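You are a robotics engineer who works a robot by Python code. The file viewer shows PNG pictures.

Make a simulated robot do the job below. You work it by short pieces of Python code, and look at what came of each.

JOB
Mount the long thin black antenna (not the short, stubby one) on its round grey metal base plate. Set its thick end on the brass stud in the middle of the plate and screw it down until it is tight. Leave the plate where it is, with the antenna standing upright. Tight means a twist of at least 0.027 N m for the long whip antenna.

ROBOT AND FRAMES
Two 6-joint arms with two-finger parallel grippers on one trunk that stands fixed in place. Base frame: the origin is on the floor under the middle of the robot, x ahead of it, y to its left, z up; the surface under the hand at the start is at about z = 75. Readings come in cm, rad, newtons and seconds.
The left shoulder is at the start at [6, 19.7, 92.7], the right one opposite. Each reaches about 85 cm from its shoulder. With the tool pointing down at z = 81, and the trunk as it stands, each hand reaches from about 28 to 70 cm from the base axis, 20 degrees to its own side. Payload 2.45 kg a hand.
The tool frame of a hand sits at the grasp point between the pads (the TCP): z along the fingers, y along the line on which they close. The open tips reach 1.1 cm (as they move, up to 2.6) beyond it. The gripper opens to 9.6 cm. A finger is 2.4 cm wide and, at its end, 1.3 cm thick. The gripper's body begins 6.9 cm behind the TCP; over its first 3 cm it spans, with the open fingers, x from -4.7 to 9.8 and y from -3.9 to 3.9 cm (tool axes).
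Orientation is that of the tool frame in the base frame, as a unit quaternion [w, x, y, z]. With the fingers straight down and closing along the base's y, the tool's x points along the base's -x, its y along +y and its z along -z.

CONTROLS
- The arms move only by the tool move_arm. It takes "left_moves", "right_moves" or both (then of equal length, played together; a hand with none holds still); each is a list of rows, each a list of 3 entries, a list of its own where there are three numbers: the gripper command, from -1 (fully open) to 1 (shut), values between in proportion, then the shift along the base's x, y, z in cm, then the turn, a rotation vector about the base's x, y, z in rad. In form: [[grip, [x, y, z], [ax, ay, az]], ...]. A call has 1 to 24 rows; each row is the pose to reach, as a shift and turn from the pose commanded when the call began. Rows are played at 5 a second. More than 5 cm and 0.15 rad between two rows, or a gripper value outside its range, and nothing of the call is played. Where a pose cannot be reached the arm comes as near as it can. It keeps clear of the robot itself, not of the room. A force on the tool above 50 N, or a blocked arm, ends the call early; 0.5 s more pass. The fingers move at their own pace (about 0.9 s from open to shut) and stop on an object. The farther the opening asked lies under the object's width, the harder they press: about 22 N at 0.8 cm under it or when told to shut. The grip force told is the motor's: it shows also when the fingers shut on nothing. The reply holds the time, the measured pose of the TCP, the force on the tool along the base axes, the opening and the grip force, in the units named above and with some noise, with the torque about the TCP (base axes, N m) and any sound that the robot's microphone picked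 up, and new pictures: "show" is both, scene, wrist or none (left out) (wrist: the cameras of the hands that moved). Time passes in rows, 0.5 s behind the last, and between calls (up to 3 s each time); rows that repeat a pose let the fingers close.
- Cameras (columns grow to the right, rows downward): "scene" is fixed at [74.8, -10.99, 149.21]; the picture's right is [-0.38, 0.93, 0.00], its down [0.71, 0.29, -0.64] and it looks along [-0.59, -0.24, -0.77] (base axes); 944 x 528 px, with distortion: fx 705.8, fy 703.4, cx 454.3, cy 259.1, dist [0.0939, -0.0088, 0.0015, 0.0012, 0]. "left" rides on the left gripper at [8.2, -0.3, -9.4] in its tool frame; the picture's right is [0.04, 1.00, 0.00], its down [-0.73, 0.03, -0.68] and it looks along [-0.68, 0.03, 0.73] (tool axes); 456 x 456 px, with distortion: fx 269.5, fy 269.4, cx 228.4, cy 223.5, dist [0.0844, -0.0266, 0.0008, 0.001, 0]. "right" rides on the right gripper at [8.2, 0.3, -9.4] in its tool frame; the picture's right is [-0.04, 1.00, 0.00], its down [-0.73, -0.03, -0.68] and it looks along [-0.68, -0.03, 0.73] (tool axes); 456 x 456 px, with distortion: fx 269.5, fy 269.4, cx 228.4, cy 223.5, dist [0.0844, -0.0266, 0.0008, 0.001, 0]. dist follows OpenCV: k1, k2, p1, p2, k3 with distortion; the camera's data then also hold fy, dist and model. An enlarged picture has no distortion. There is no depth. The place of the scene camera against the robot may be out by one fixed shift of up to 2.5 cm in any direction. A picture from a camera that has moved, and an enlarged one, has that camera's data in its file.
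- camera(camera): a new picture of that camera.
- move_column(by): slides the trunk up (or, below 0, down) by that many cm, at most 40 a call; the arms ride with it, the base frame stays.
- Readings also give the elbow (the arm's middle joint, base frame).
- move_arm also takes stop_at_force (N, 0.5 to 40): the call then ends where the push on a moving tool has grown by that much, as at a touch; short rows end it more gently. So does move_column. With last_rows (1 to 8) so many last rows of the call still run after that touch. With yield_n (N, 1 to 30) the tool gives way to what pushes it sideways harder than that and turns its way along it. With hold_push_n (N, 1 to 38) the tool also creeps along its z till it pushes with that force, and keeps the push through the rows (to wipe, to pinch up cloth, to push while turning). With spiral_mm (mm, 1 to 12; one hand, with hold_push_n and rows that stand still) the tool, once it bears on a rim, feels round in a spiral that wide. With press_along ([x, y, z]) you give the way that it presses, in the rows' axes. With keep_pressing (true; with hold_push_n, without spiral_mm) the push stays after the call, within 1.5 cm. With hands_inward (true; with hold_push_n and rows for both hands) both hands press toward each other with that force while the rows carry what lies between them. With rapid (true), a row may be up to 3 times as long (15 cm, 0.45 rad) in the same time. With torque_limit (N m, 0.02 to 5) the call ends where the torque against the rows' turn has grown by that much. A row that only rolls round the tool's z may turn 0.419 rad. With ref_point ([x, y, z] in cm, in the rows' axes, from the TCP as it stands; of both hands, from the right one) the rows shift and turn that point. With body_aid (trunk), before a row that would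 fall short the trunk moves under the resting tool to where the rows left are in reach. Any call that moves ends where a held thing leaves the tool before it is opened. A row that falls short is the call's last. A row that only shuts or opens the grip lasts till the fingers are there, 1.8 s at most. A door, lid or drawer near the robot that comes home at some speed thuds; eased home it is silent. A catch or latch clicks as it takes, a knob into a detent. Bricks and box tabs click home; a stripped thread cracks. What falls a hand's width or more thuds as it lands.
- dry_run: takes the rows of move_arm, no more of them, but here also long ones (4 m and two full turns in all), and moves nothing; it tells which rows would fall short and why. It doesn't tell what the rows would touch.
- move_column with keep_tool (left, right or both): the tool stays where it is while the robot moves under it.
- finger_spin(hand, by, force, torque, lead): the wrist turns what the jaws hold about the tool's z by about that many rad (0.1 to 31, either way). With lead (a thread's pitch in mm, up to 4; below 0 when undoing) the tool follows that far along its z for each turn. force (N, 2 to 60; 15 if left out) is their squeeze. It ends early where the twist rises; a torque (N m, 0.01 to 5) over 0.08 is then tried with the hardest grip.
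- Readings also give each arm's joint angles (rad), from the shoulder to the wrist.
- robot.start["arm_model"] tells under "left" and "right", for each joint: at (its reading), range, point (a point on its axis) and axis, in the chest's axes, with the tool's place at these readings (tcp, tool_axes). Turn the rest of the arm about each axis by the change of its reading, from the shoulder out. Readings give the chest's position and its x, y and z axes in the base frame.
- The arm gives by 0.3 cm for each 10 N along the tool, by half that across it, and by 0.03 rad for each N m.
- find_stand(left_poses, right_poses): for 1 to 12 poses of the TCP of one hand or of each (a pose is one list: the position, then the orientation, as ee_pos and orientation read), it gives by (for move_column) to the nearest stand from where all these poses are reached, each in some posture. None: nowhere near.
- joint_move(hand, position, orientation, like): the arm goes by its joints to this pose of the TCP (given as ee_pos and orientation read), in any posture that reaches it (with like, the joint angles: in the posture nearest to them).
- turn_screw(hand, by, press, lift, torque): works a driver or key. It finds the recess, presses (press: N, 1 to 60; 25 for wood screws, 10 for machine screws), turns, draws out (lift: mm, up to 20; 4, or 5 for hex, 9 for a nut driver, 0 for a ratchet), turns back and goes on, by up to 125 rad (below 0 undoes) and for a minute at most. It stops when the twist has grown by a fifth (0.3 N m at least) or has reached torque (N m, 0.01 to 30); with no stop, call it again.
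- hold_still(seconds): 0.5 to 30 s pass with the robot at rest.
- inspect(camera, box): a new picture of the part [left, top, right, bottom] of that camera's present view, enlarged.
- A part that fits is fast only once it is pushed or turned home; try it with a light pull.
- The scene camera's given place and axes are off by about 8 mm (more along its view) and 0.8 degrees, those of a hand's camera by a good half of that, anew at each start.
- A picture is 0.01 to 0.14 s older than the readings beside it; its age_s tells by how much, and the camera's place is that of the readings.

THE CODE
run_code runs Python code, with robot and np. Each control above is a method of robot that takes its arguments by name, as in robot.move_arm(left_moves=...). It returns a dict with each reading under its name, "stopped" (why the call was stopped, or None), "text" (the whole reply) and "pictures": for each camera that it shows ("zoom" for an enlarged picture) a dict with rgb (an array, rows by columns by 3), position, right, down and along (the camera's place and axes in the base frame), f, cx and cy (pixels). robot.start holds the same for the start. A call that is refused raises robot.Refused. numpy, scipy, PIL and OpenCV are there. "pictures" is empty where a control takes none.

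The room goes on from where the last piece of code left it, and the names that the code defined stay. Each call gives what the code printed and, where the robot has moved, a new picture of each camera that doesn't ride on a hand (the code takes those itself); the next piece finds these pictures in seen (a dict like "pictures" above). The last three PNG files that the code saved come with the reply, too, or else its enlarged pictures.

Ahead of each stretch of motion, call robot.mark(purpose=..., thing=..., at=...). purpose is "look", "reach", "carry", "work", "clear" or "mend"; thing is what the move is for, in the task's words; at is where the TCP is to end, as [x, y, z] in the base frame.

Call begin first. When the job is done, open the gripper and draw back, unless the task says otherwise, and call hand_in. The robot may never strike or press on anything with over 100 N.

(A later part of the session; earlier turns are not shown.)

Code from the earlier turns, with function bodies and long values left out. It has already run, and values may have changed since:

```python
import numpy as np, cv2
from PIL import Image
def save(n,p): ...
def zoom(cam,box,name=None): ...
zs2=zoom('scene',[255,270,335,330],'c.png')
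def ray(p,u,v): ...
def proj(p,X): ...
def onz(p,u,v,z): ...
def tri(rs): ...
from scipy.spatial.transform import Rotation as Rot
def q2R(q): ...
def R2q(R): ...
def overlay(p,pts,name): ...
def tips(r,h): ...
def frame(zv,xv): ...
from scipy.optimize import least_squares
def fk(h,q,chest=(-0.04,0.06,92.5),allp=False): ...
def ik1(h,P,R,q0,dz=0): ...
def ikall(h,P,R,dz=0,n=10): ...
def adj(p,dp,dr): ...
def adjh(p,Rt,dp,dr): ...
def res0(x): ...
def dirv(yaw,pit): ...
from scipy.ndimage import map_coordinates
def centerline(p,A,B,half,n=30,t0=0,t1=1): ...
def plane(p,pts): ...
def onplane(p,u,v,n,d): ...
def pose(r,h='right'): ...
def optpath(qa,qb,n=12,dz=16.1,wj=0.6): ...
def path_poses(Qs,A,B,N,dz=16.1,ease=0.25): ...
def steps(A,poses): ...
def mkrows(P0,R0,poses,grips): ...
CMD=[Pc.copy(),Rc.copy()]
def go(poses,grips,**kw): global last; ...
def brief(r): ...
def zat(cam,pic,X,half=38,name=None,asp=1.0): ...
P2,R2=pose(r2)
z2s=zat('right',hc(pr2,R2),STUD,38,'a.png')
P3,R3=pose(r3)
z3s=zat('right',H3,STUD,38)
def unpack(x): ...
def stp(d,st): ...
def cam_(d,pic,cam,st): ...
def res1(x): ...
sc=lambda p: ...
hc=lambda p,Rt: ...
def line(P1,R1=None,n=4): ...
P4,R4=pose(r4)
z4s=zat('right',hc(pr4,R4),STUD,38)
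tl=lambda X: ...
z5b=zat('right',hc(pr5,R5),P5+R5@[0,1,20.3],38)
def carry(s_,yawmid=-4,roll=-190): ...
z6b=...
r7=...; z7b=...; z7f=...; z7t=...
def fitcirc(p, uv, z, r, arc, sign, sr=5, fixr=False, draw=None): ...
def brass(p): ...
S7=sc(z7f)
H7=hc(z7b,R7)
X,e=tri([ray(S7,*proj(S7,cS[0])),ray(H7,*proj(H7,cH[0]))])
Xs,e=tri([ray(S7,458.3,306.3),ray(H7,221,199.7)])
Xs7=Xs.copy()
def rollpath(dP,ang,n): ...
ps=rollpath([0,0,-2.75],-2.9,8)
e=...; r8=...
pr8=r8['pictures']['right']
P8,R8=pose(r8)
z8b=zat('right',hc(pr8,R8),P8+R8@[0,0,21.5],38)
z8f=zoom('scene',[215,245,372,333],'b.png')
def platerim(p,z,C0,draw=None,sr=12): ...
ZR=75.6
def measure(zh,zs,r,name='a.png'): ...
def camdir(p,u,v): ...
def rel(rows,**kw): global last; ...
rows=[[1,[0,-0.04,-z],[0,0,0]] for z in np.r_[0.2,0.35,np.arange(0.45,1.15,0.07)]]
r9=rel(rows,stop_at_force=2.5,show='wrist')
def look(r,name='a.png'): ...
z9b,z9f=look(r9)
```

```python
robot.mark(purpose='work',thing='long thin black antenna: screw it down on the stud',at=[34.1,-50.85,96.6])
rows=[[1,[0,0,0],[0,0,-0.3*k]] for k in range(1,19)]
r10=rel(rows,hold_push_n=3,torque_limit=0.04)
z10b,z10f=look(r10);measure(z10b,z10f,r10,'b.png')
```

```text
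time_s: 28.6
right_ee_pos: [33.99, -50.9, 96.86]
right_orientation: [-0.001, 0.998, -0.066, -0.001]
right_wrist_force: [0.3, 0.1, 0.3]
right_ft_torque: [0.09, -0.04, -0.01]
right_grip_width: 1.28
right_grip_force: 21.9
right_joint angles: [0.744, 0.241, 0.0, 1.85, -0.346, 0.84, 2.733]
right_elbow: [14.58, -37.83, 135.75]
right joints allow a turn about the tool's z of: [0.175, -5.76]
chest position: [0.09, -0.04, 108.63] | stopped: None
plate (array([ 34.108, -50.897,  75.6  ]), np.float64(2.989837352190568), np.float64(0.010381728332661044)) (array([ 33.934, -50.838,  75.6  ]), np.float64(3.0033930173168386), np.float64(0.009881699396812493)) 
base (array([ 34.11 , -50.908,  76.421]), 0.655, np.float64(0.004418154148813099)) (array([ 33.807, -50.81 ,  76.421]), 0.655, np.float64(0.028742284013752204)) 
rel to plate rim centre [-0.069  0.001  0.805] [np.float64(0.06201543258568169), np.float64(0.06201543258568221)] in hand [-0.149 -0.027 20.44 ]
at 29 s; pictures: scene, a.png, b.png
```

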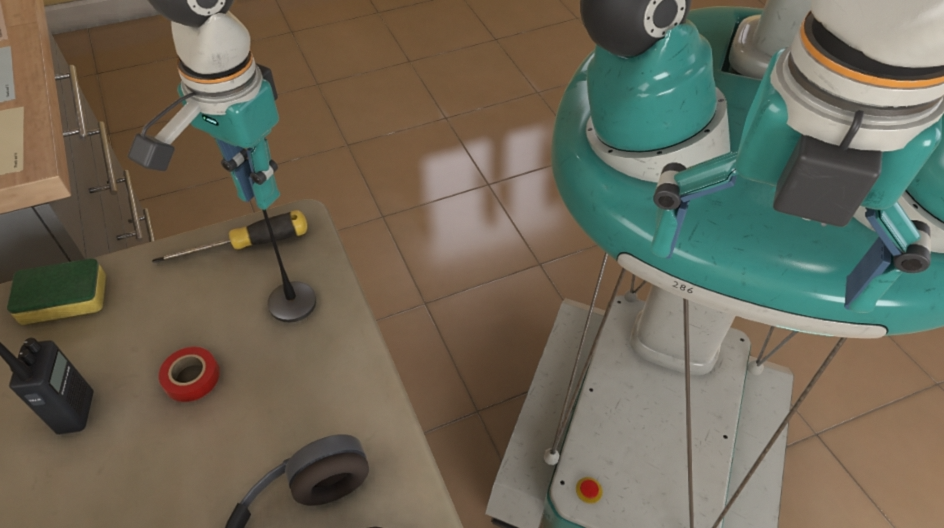

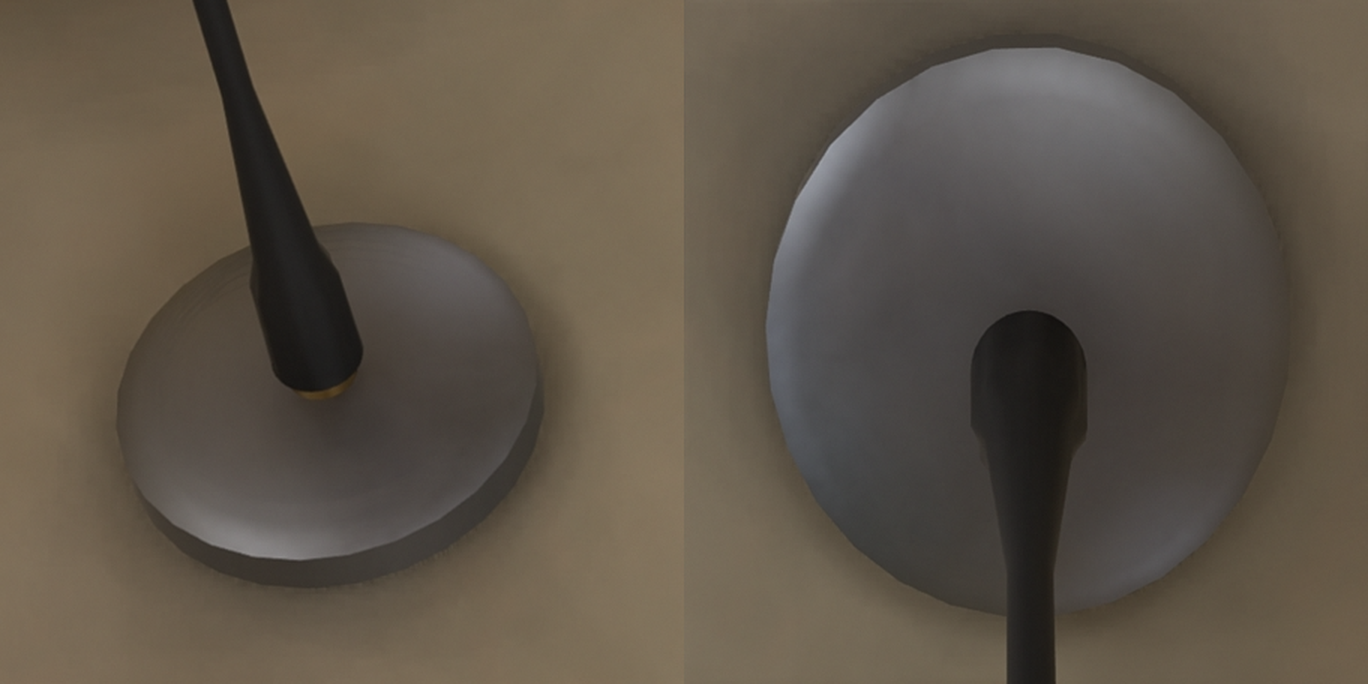

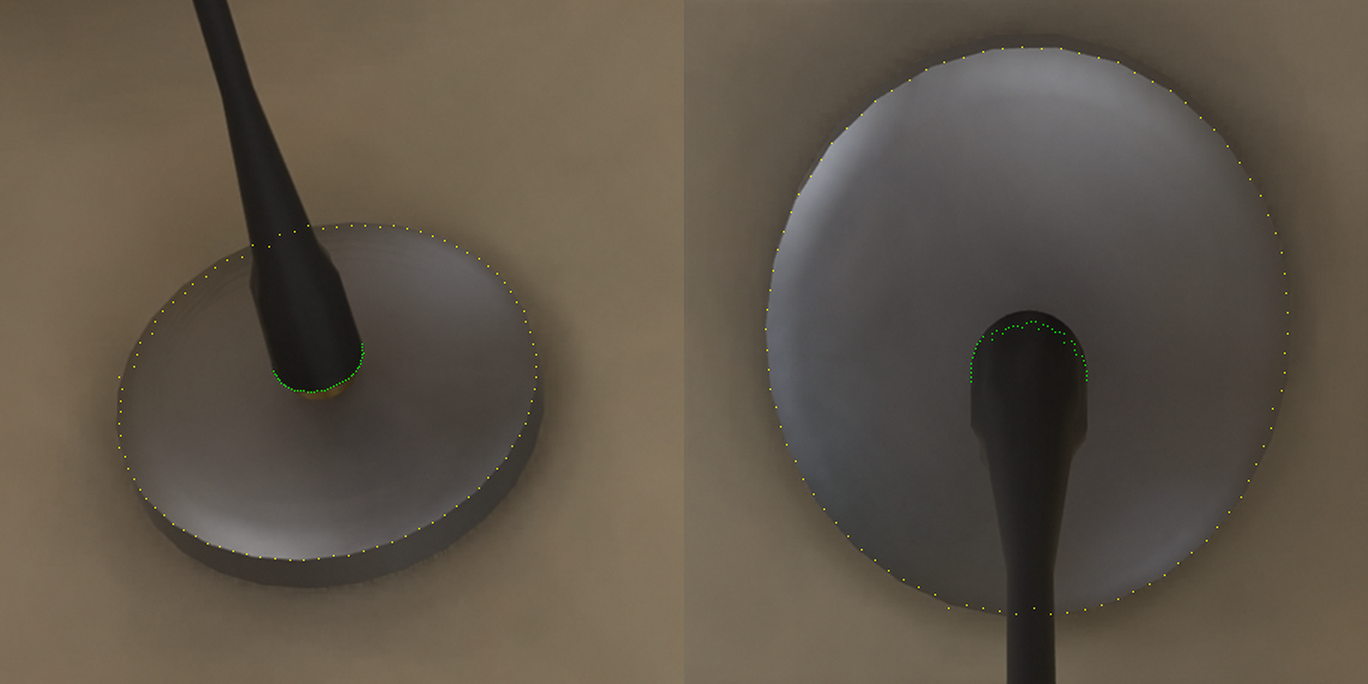

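```python
def topview(p,C,n=440,hw=3.3):
    xs=np.linspace(-hw,hw,n);X,Y=np.meshgrid(xs,-xs);rr=np.hypot(X,Y);Z=ZR+0.4*np.clip(1-(rr/3)**2,0,1)
    Dd=np.dstack([X+C[0],Y+C[1],Z])-p['position'];w=Dd@p['along']
    return cv2.remap(np.asarray(p['rgb']).astype(np.float32),(p['cx']+p['f']*(Dd@p['right'])/w).astype(np.float32),(p['cy']+p['f']*(Dd@p['down'])/w).astype(np.float32),cv2.INTER_CUBIC)
def enh(im,k=30):
    g=im.mean(2);return np.clip(128+k*(cv2.GaussianBlur(g,(0,0),1.0)-cv2.GaussianBlur(g,(0,0),6)),0,255).astype(np.uint8)
def tv(p): return enh(topview(p,platerim(p,ZR,Xs7)[0]))
Hs=[hc(z,pose(r)[1]) for z,r in ((z7b,r7),(z9b,r9),(z10b,r10))]
Image.fromarray(np.vstack([np.hstack([tv(sc(z)) for z in (z7f,z9f,z10f)]),np.hstack([tv(h) for h in Hs])])).save('a.png')
```

```text
at 29 s; pictures: a.png
```

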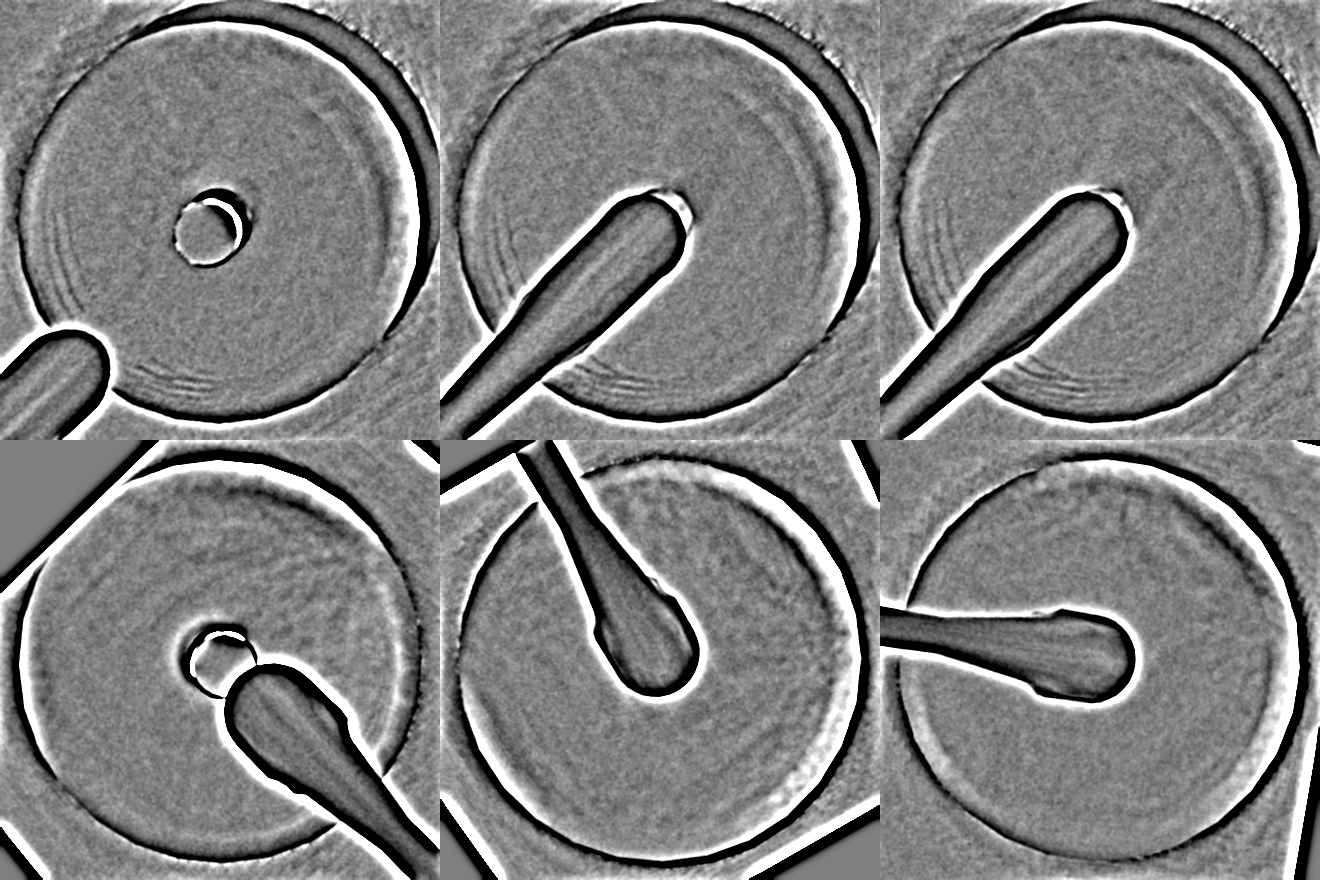

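```python
def phase(p,N=None):
    C,r,_=platerim(p,ZR,Xs7);im=cv2.GaussianBlur(np.asarray(p['rgb']).astype(float),(0,0),0.8);g=im[:,:,2]-0.3*im[:,:,0]
    an=np.radians(np.arange(0,360,.5));rs=np.arange(r-.12,r+.12,.002)
    Dd=np.dstack([C[0]+np.outer(np.cos(an),rs),C[1]+np.outer(np.sin(an),rs),ZR+np.zeros((len(an),len(rs)))])-p['position'];w=Dd@p['along']
    I=map_coordinates(g,[p['cy']+p['f']*(Dd@p['down'])/w,p['cx']+p['f']*(Dd@p['right'])/w],order=3,mode='nearest');G=-np.gradient(I,axis=1)
    e=rs[G.argmax(1)];wt=G.max(1)**2
    from scipy.ndimage import median_filter
    e=np.clip(e-median_filter(e,61,mode='wrap'),-.03,.03)
    F={n:(wt*e*np.exp(1j*n*an)).sum()/wt.sum() for n in range(16,41)}
    n=N or max(F,key=lambda k:abs(F[k]));return n,round(float(np.degrees(np.angle(F[n]))/n),2),round(float(abs(F[n])),4)
def height(zs):
    Ss=sc(zs);C=platerim(Ss,ZR,Xs7)[0];best=None
    for h in (.9,.75,.6,.45,.3):
        c=fitcirc(Ss,proj(Ss,C+[0,0,h]),ZR+h,.655,(-85,85),1,sr=5,fixr=True)
        if best is None or c[2]<best[2]:best=c
    X,e=tri([ray(Ss,*proj(Ss,best[0])),(C,np.array([0,0,1.]))]);return round(float(X[2]-ZR),3),round(float(2*e[0]),3),C
for z in (zs2,z7f,z8f,z9f,z10f):print(phase(sc(z)))
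for h in Hs:print('h',phase(h))
print(height(z9f),height(z10f))
```

```text
(28, 0.11, 0.0036)
(28, -0.12, 0.0035)
(28, -0.11, 0.0035)
(28, 0.12, 0.0035)
(28, -2.91, 0.0037)
h (28, 0.59, 0.0032)
h (28, 0.64, 0.0031)
h (28, -2.13, 0.0031)
(0.882, 0.012, array([ 34.049, -50.799,  75.6  ])) (0.821, 0.009, array([ 34.108, -50.897,  75.6  ]))
at 29 s; pictures: none, as the robot has not moved
```

```python
z10t=zoom('right',[185,150,285,250])
back=5.55
rows=[[.54,[0,0,0],[0,0,0]]]+[[.54,[0,0,0],[0,0,back*k/14]] for k in range(1,15)]
r11=rel(rows)
z11t=zoom('right',[185,150,285,250])
z11b,z11f=look(r11);print(height(z11f),phase(sc(z11f),28))
Image.fromarray(np.hstack([z7t['rgb'],z10t['rgb'],z11t['rgb']])).save('b.png')
```

```text
time_s: 32.5
right_ee_pos: [34.02, -50.84, 96.71]
right_orientation: [-0.003, 0.909, -0.416, -0.002]
right_wrist_force: [0.1, 0.1, -0.5]
right_ft_torque: [0.0, 0.02, -0.01]
right_grip_width: 2.15
right_grip_force: 0.0
right_joint angles: [0.745, 0.246, 0.0, 1.845, -0.339, 0.841, -2.829]
right_elbow: [14.57, -38.11, 135.84]
right joints allow a turn about the tool's z of: [5.76, -0.175]
chest position: [0.1, -0.04, 108.63] | stopped: None
(0.82, 0.011, array([ 34.114, -50.896,  75.6  ])) (28, -2.83, 0.0036)
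at 33 s; pictures: scene, a.png, b.png
```

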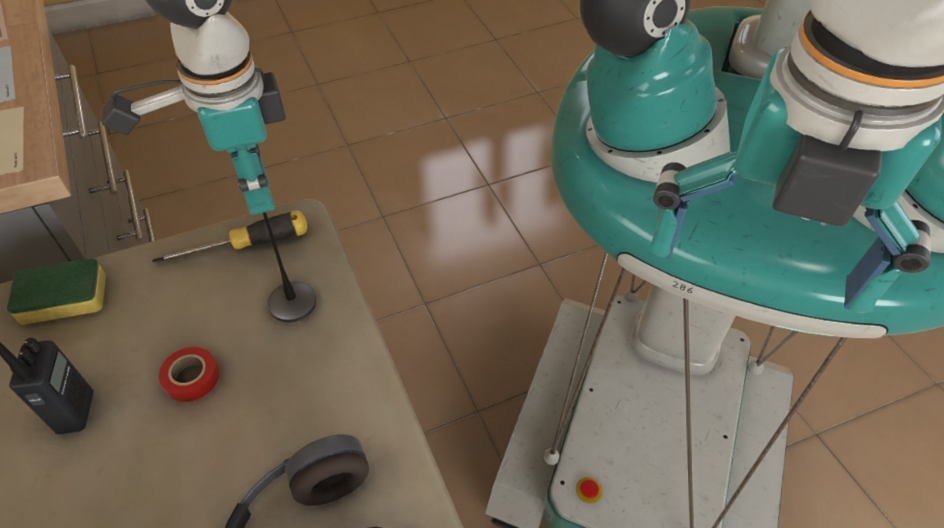

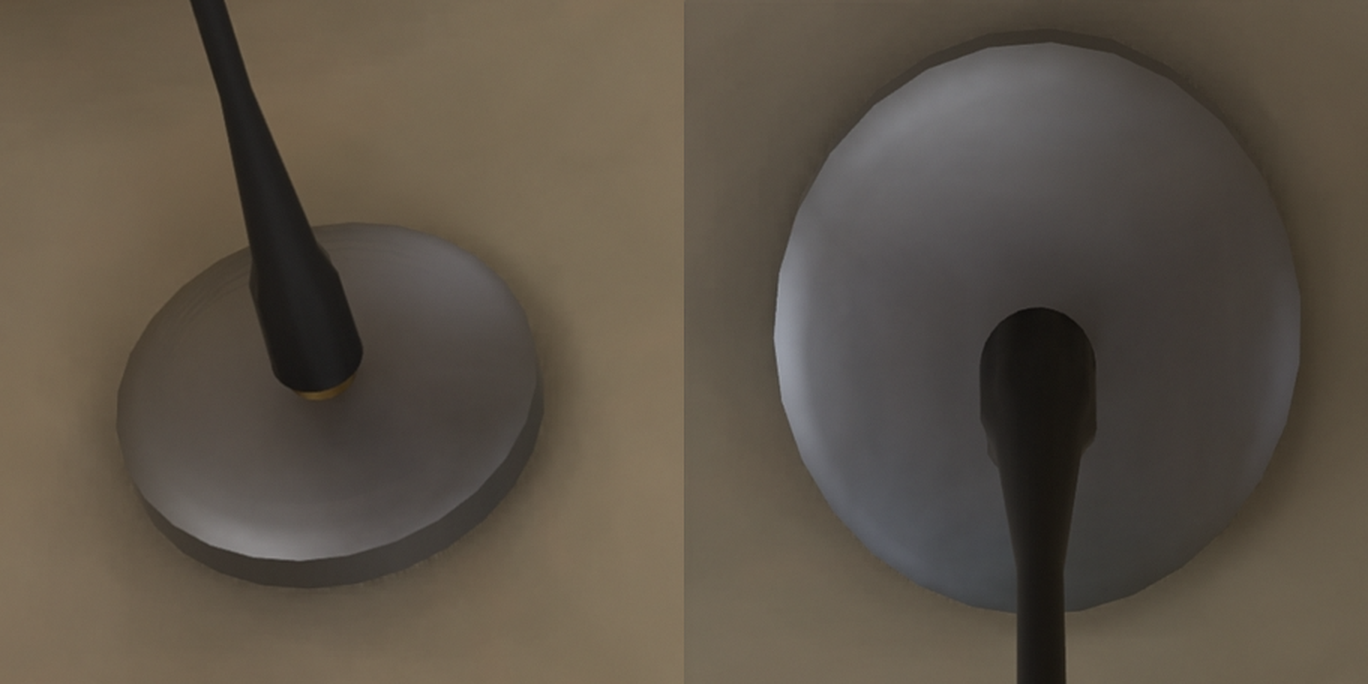

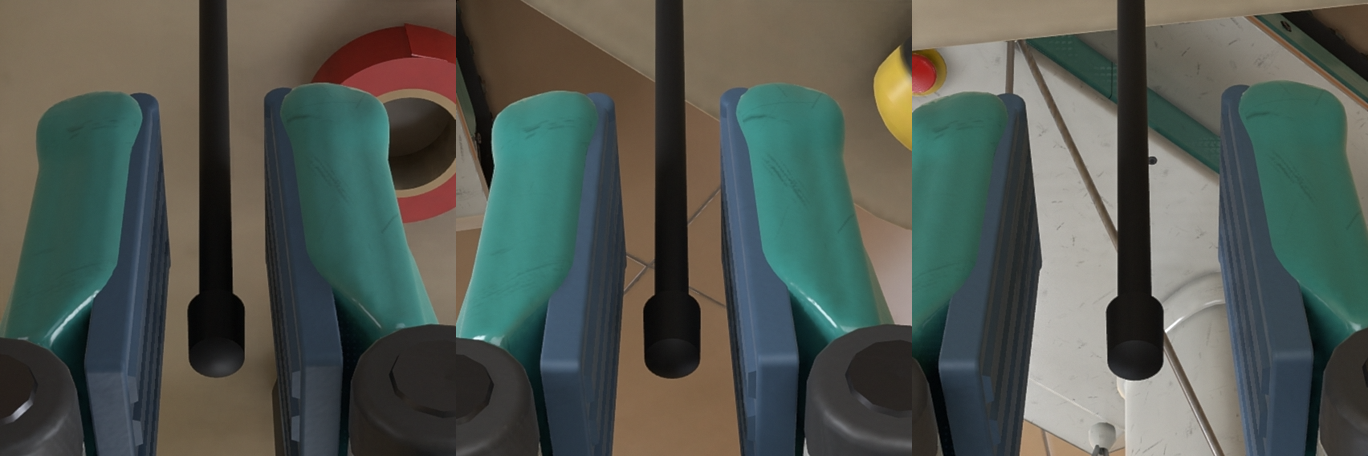

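```python
d=pose(r11)[1]@[0,0.06,0];d[2]=0
rel([[.54,d,[0,0,0]],[1,d,[0,0,0]]])
rows=[[1,[0,0,0],[0,0,-5.6*k/16]] for k in range(1,17)]
r12=rel(rows,hold_push_n=6,torque_limit=0.04)
z12b,z12f=look(r12);print(height(z12f),phase(sc(z12f),28))
```

```text
time_s: 33.4
right_ee_pos: [33.94, -51.0, 96.84]
right_orientation: [-0.003, 0.909, -0.417, -0.001]
right_wrist_force: [0.4, 0.0, 1.6]
right_ft_torque: [0.02, -0.03, 0.01]
right_grip_width: 1.35
right_grip_force: 22.0
right_joint angles: [0.747, 0.244, 0.0, 1.845, -0.335, 0.843, -2.831]
right_elbow: [14.57, -38.11, 135.84]
right joints allow a turn about the tool's z of: [5.76, -0.175]
chest position: [0.09, -0.03, 108.64] | stopped: None
time_s: 36.5
right_ee_pos: [33.98, -50.94, 96.71]
right_orientation: [0.0, 0.791, 0.611, -0.003]
right_wrist_force: [0.4, -0.5, -0.4]
right_ft_torque: [0.01, -0.05, -0.02]
right_grip_width: 1.35
right_grip_force: 21.7
right_joint angles: [0.742, 0.243, 0.0, 1.852, -0.354, 0.838, 1.299]
right_elbow: [14.57, -38.11, 135.84]
right joints allow a turn about the tool's z of: [1.571, -4.189]
chest position: [0.09, -0.05, 108.62]
stopped in row 14 (right hand): the torque grew by the amount asked; the commanded pose is now the measured one | stopped: stopped in row 14 (right hand): the torque grew by the amount asked; the commanded pose is now the measured one
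(0.777, 0.004, array([ 34.093, -50.978,  75.6  ])) (28, -4.39, 0.0032)
at 37 s; pictures: scene, a.png
```

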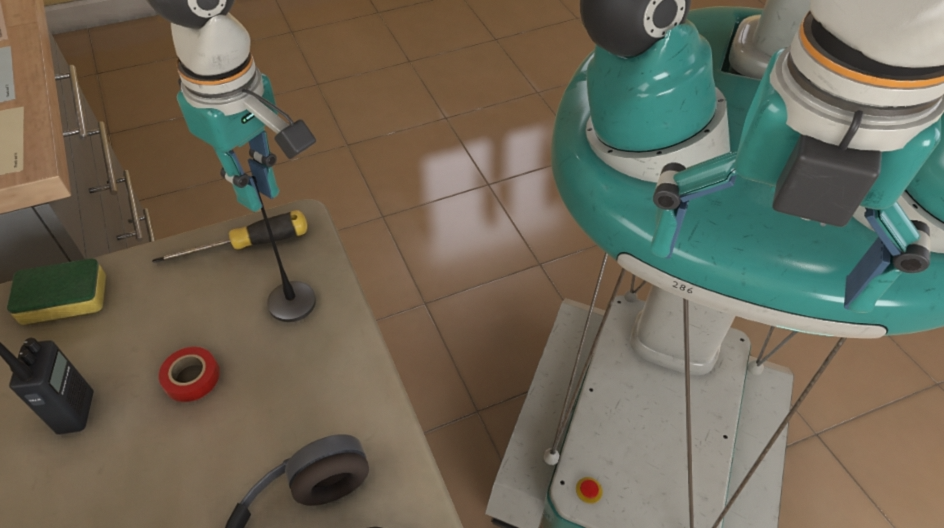

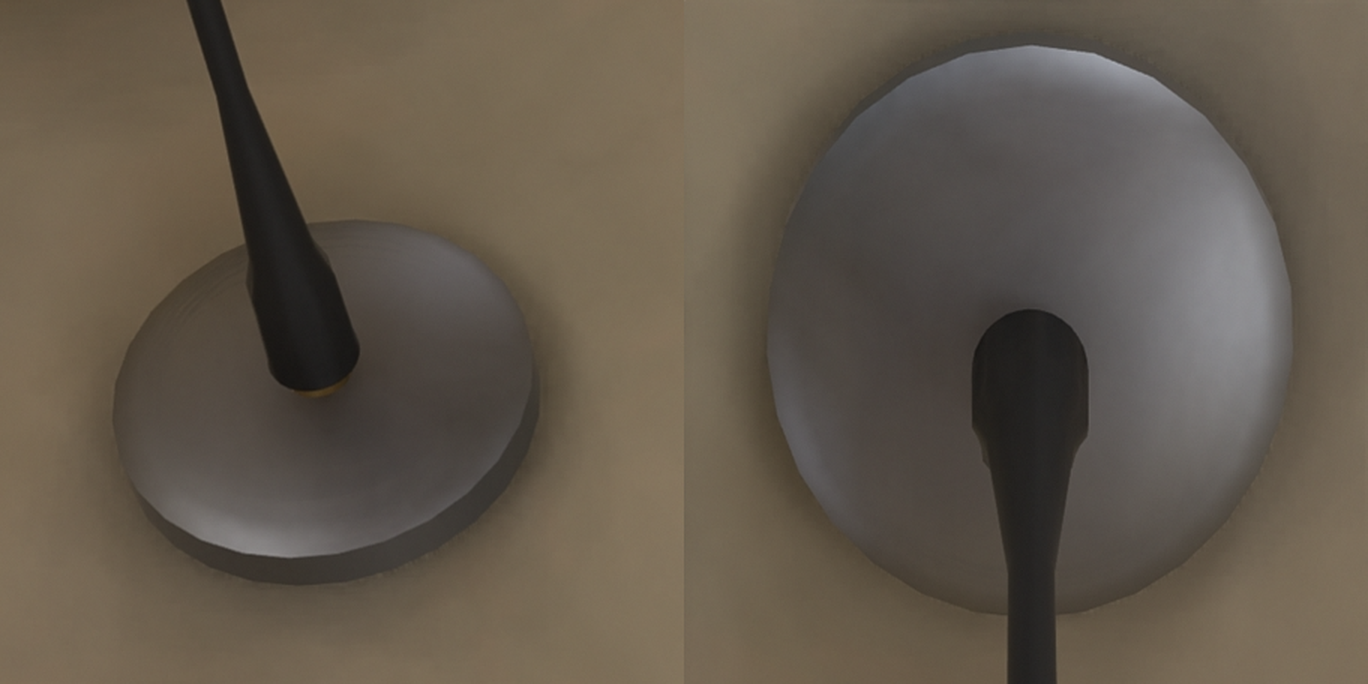

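```python
print(robot.camera(camera='right')['text'])
h=robot.hold_still(seconds=0.5);print(h['text'])
```

```text
taken
time_s: 37.0
left_ee_pos: [43.65, -4.84, 115.91]
left_orientation: [-0.002, -0.002, 1.0, -0.001]
left_wrist_force: [-0.3, 0.1, 0.1]
left_mean force: [-0.17, 0.53, -0.06]
left_ft_torque: [0.02, 0.01, 0.01]
left_grip_width: 9.6
left_grip_force: 0.1
left_joint angles: [-0.723, 0.609, 0.0, 1.297, -0.258, 1.477, 0.78]
left_elbow: [22.63, 14.73, 137.72]
right_ee_pos: [33.98, -50.94, 96.71]
right_orientation: [0.0, 0.792, 0.611, -0.003]
right_wrist_force: [0.3, -0.5, 0.8]
right_mean force: [-0.17, 0.04, 0.15]
right_ft_torque: [-0.02, -0.05, -0.01]
right_grip_width: 1.35
right_grip_force: 21.9
right_joint angles: [0.742, 0.244, 0.0, 1.85, -0.356, 0.838, 1.299]
right_elbow: [14.57, -38.11, 135.84]
trunk travel left (down, up): [-56.2, 2.8]
chest position: [0.09, -0.05, 108.63]
chest axes: [[1.0, 0.0, -0.0005], [0.0, 1.0, 0.0001], [0.0005, -0.0001, 1.0]]
at 37 s; pictures: scene
```

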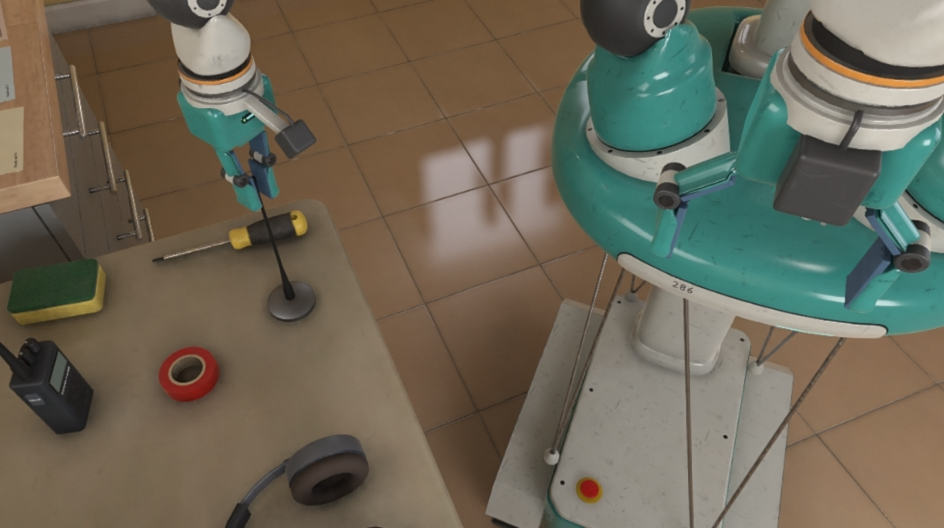

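```python
rows=[[1,[0,0,0],[0,0,-a_]] for a_ in np.r_[0.005,0.01,np.linspace(0.03,0.17,6)]]
r13=rel(rows,hold_push_n=7,torque_limit=0.05,keep_pressing=True)
z13b,z13f=look(r13);print(height(z13f),phase(sc(z13f),28))
```

```text
time_s: 38.3
right_ee_pos: [34.02, -50.96, 96.71]
right_orientation: [0.0, 0.798, 0.602, -0.004]
right_wrist_force: [-1.0, 0.6, 0.0]
right_ft_torque: [-0.04, 0.03, 0.02]
right_grip_width: 1.35
right_grip_force: 21.9
right_joint angles: [0.74, 0.244, 0.0, 1.85, -0.356, 0.838, 1.319]
right_elbow: [14.57, -38.11, 135.84]
right joints allow a turn about the tool's z of: [1.571, -4.189]
chest position: [0.09, -0.04, 108.62]
stopped in row 4 (right hand): the torque grew by the amount asked; the commanded pose is now the measured one | stopped: stopped in row 4 (right hand): the torque grew by the amount asked; the commanded pose is now the measured one
(0.776, 0.009, array([ 34.097, -51.   ,  75.6  ])) (28, -3.94, 0.0034)
at 38 s; pictures: scene, a.png
```

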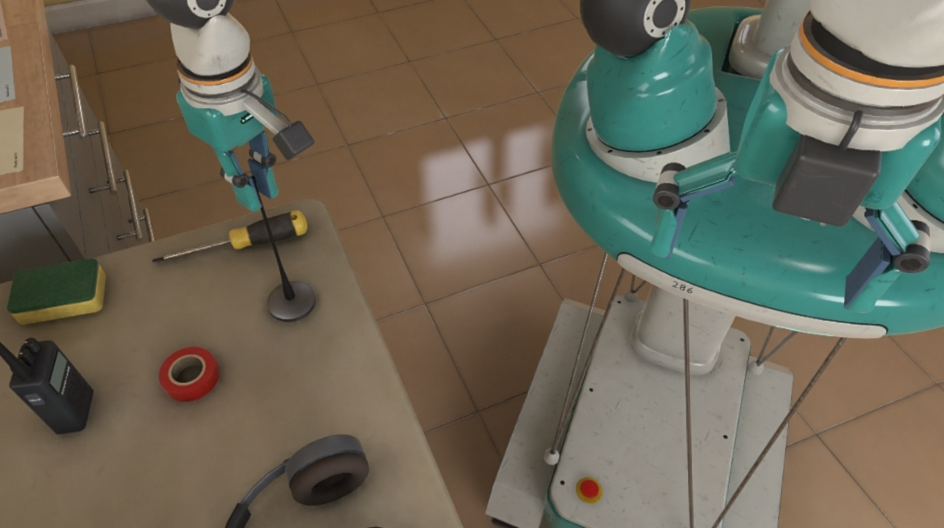

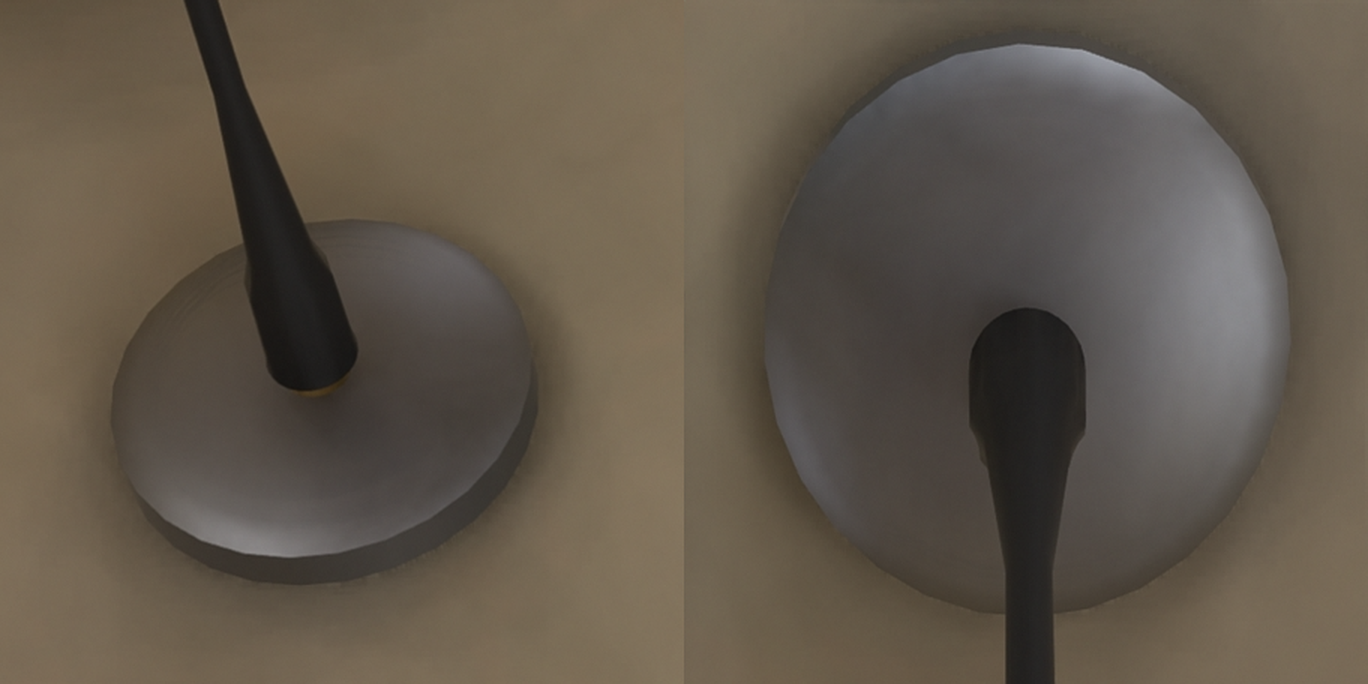

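```python
rows=[[1,[0,0,0],[0,0,-a_]] for a_ in (0.002,0.005,0.012,0.02,0.028,0.036,0.044)]
r14=rel(rows,hold_push_n=5,torque_limit=0.15,keep_pressing=True)
T=[r14['right_ft_torque']]
for k in range(4):
    h=robot.hold_still(seconds=0.5);T.append(h['right_ft_torque']);print(h['right_mean force'],h['right_ft_torque'],h['right_joint angles'][6],[l for l in h['text'].split('\n') if 'sound' in l or 'heard' in l])
print(np.mean(T,0))
z14b,z14f=look(h);print(height(z14f),phase(sc(z14f),28))
```

```text
time_s: 40.0
right_ee_pos: [34.0, -50.97, 96.7]
right_orientation: [0.001, 0.81, 0.587, -0.003]
right_wrist_force: [-1.0, -0.2, 4.6]
right_still pressing with: 5
right_ft_torque: [-0.01, 0.05, 0.08]
right_grip_width: 1.35
right_grip_force: 21.7
right_joint angles: [0.742, 0.246, 0.0, 1.848, -0.356, 0.836, 1.358]
right_elbow: [14.57, -38.11, 135.84]
right joints allow a turn about the tool's z of: [1.571, -4.363]
chest position: [0.06, -0.01, 108.63] | stopped: None
[-0.64, 0.27, 4.94] [0.01, 0.06, 0.03] 1.358 []
[-0.82, 0.25, 5.3] [-0.02, 0.01, 0.02] 1.36 []
[-0.81, 0.31, 5.2] [0.03, 0.04, -0.03] 1.36 []
[-0.46, 0.35, 5.51] [0.01, 0.02, 0.02] 1.36 []
[0.004 0.036 0.024]
(0.777, 0.011, array([ 34.101, -50.996,  75.6  ])) (28, -4.05, 0.0035)
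at 42 s; pictures: scene, a.png
```

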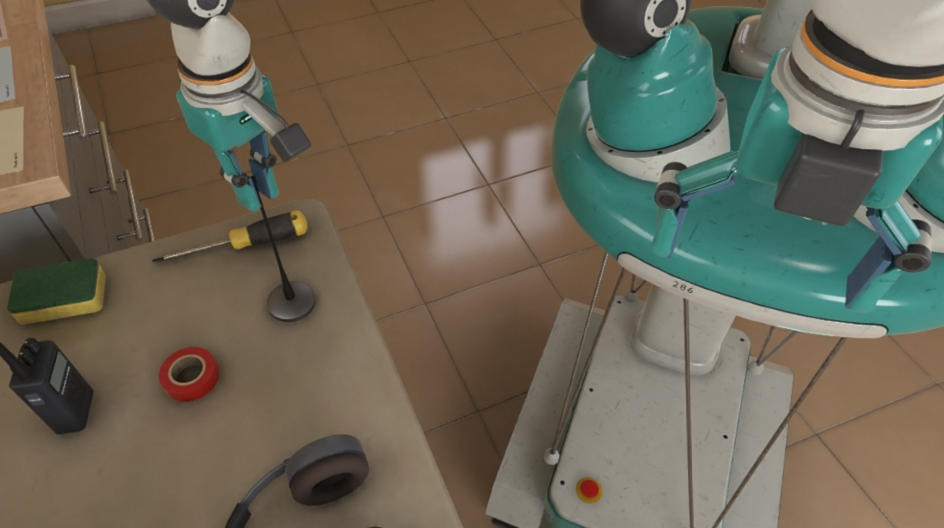

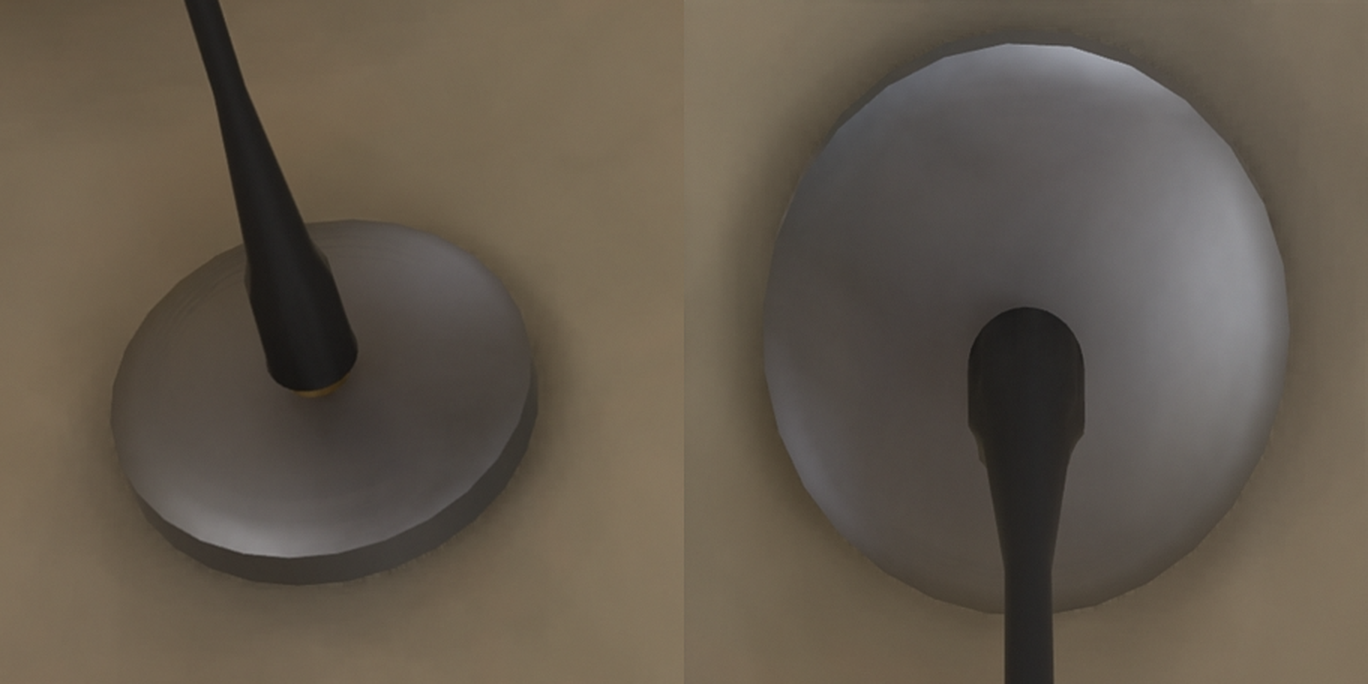

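```python
def hrel(p,uv):
    C=platerim(p,ZR,Xs7,sr=16);X,e=tri([ray(p,*uv),(C[0],np.array([0,0,1.]))]);return round(float(X[2]-ZR),3),round(float(2*e[0]),3),round(float(C[1]),3),round(float(C[2]),3)
print('stud top',hrel(sc(zs2),(442,232)),hrel(S7,(458.3,306.3)),hrel(hc(z2s,R2),(236.5,229.5)),hrel(hc(z3s,R3),(242,222.5)),hrel(hc(z4s,R4),(241,209)))
zn=zoom('scene',[255,270,335,330]);print(height(zn))
Image.fromarray(np.hstack([np.array(zs2['rgb'])[140:320,350:540],np.array(zn['rgb'])[140:320,340:530]])).resize((1330,630),Image.LANCZOS).point(lambda v:min(255,v*2)).save('a.png')
```

```text
stud top (0.709, 0.006, 2.998, 0.01) (0.72, 0.011, 2.987, 0.014) (0.707, 0.006, 2.957, 0.019) (0.71, 0.027, 2.979, 0.02) (0.735, 0.07, 2.954, 0.023)
(0.764, 0.013, array([ 34.089, -50.995,  75.6  ]))
at 42 s; pictures: a.png
```

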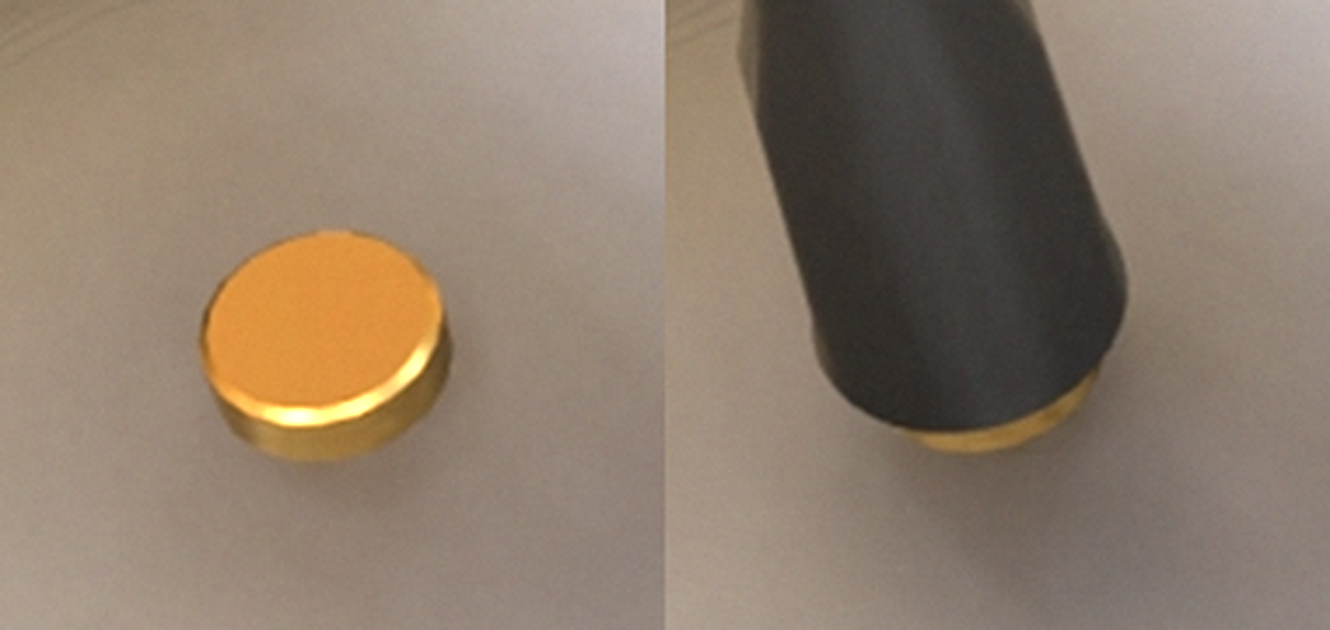

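```python
rows=[[1,[0,0,0],[0,0,-a_]] for a_ in (0.002,0.005,0.02,0.045,0.07,0.095,0.12)]
r15=rel(rows,hold_push_n=1,torque_limit=0.2)
z15b,z15f=look(r15);print(height(z15f),phase(sc(z15f),28),phase(hc(z14b,pose(r14)[1]),28),phase(hc(z15b,pose(r15)[1]),28))
```

```text
time_s: 43.8
right_ee_pos: [34.01, -50.96, 96.71]
right_orientation: [0.001, 0.844, 0.536, -0.004]
right_wrist_force: [-1.0, 0.4, 1.8]
right_ft_torque: [0.0, 0.07, 0.02]
right_grip_width: 1.35
right_grip_force: 21.6
right_joint angles: [0.74, 0.244, 0.0, 1.85, -0.358, 0.836, 1.484]
right_elbow: [14.57, -38.11, 135.84]
right joints allow a turn about the tool's z of: [1.396, -4.363]
chest position: [0.09, -0.05, 108.63] | stopped: None
(0.779, 0.011, array([ 34.085, -51.014,  75.6  ])) (28, 1.94, 0.0036) (28, -3.46, 0.0031) (28, 2.52, 0.0032)
at 44 s; pictures: scene, a.png
```

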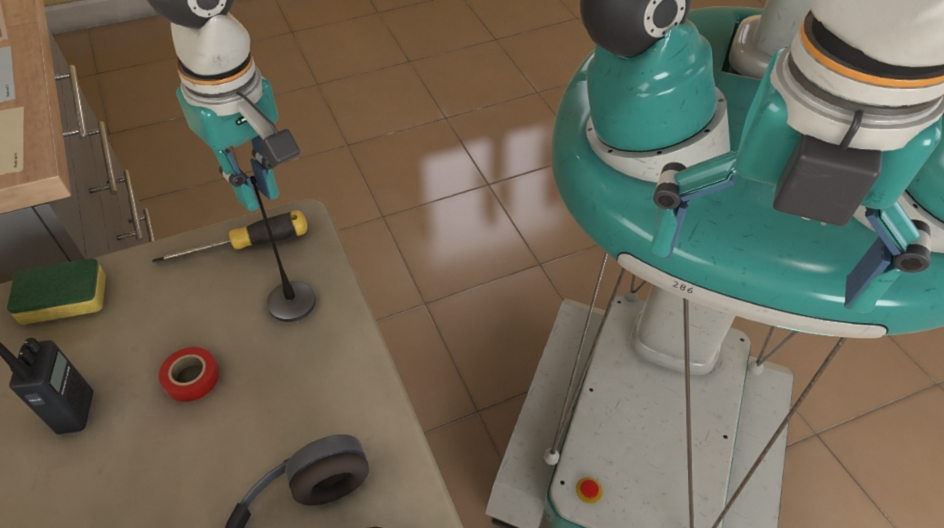

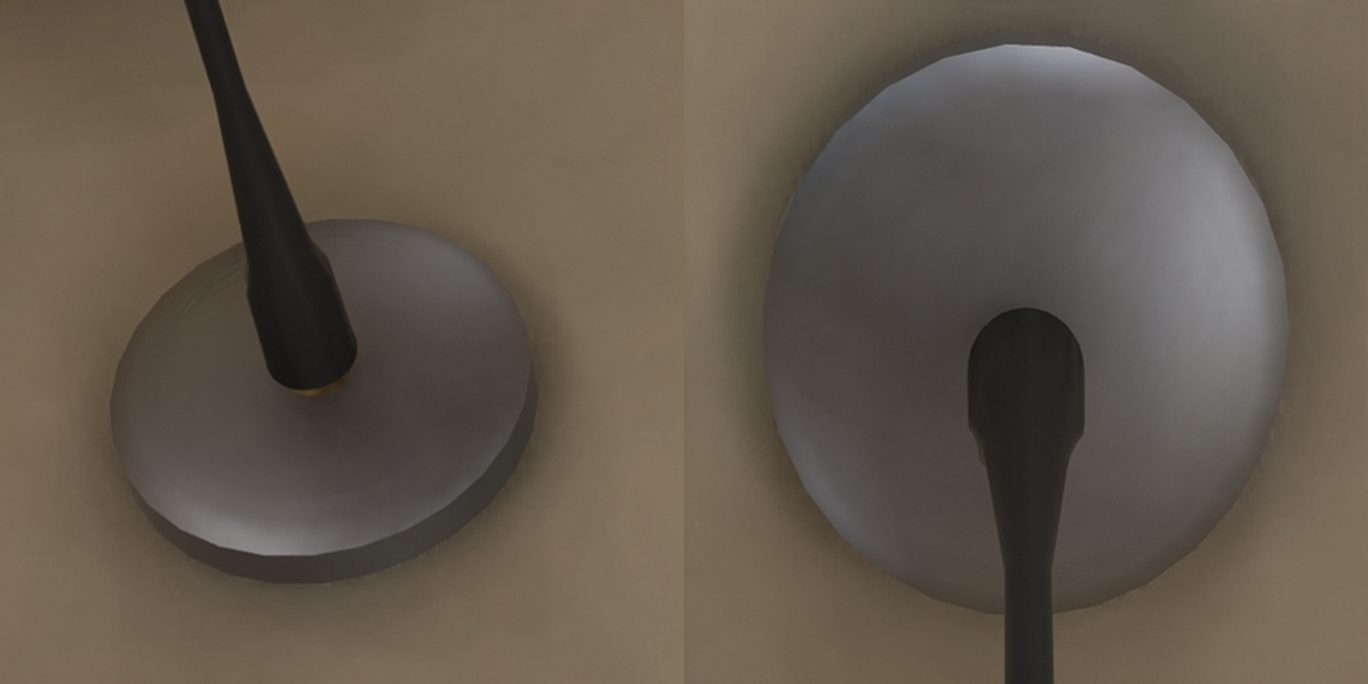

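```python
P,R=pose(r15)
rows=[[0.3,[0,0,0],[0,0,0]],[0,[0,0,1.5],[0,0,0]],[-.4,[0,0,4],[0,0,0]],[-.8,[0,0,7],[0,0,0]],[-1,[0,0,10],[0,0,0]],[-1,[0,0,12],[0,0,0]]]
d=robot.dry_run(right_moves=rows);print(d['text'])
robot.mark(purpose='clear',thing='long thin black antenna',at=[float(v) for v in P+[0,0,12]])
r16=rel(rows,show='wrist');save('a.png',r16['pictures']['right'])
zs=zoom('scene',[215,245,372,333]);print(height(zs),phase(sc(zs),28))
C=height(zs)[2];ze=zoom('scene',[130,150,450,335]);overlay(sc(ze),[C+[0,0,.77+20.95]],'b.png')
```

```text
every row is in reach
time_s: 45.9
right_ee_pos: [33.89, -50.94, 108.55]
right_orientation: [0.003, 0.844, 0.537, -0.004]
right_wrist_force: [0.1, 0.7, 0.7]
right_ft_torque: [-0.03, -0.01, 0.02]
right_grip_width: 9.59
right_grip_force: 0.0
right_joint angles: [0.654, 0.091, 0.0, 1.655, -0.307, 1.192, 1.44]
right_elbow: [11.25, -34.71, 138.25]
right joints allow a turn about the tool's z of: [1.571, -4.363]
chest position: [0.1, -0.05, 108.63] | stopped: None
(0.781, 0.012, array([ 34.087, -51.007,  75.6  ])) (28, 1.72, 0.0035)
at 46 s; pictures: scene, a.png, b.png
```

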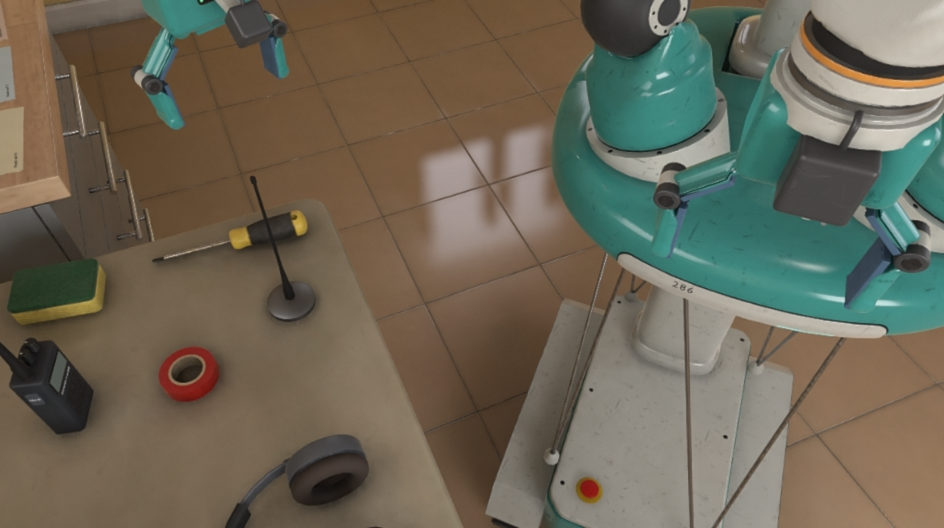

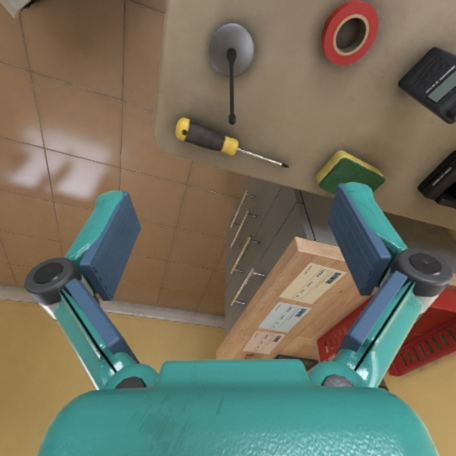

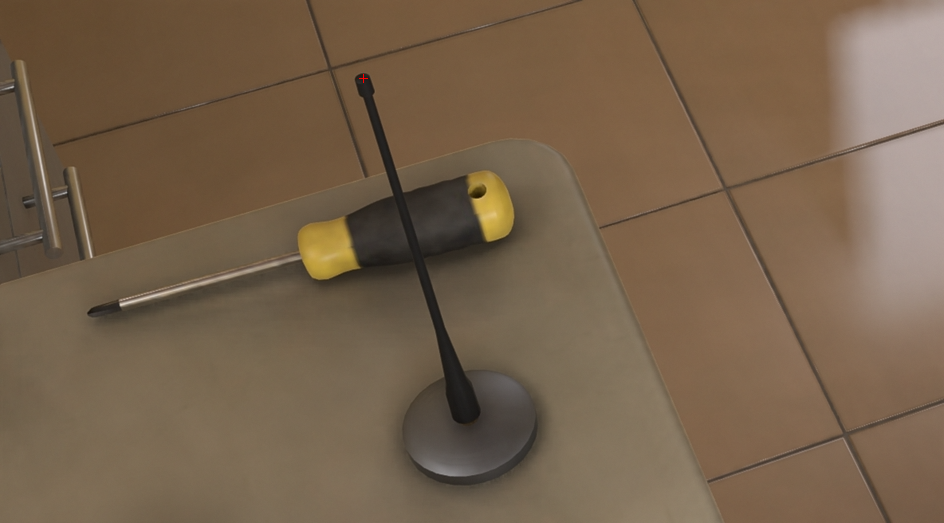

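Request:
hand_in()

```text
Handed in.
```

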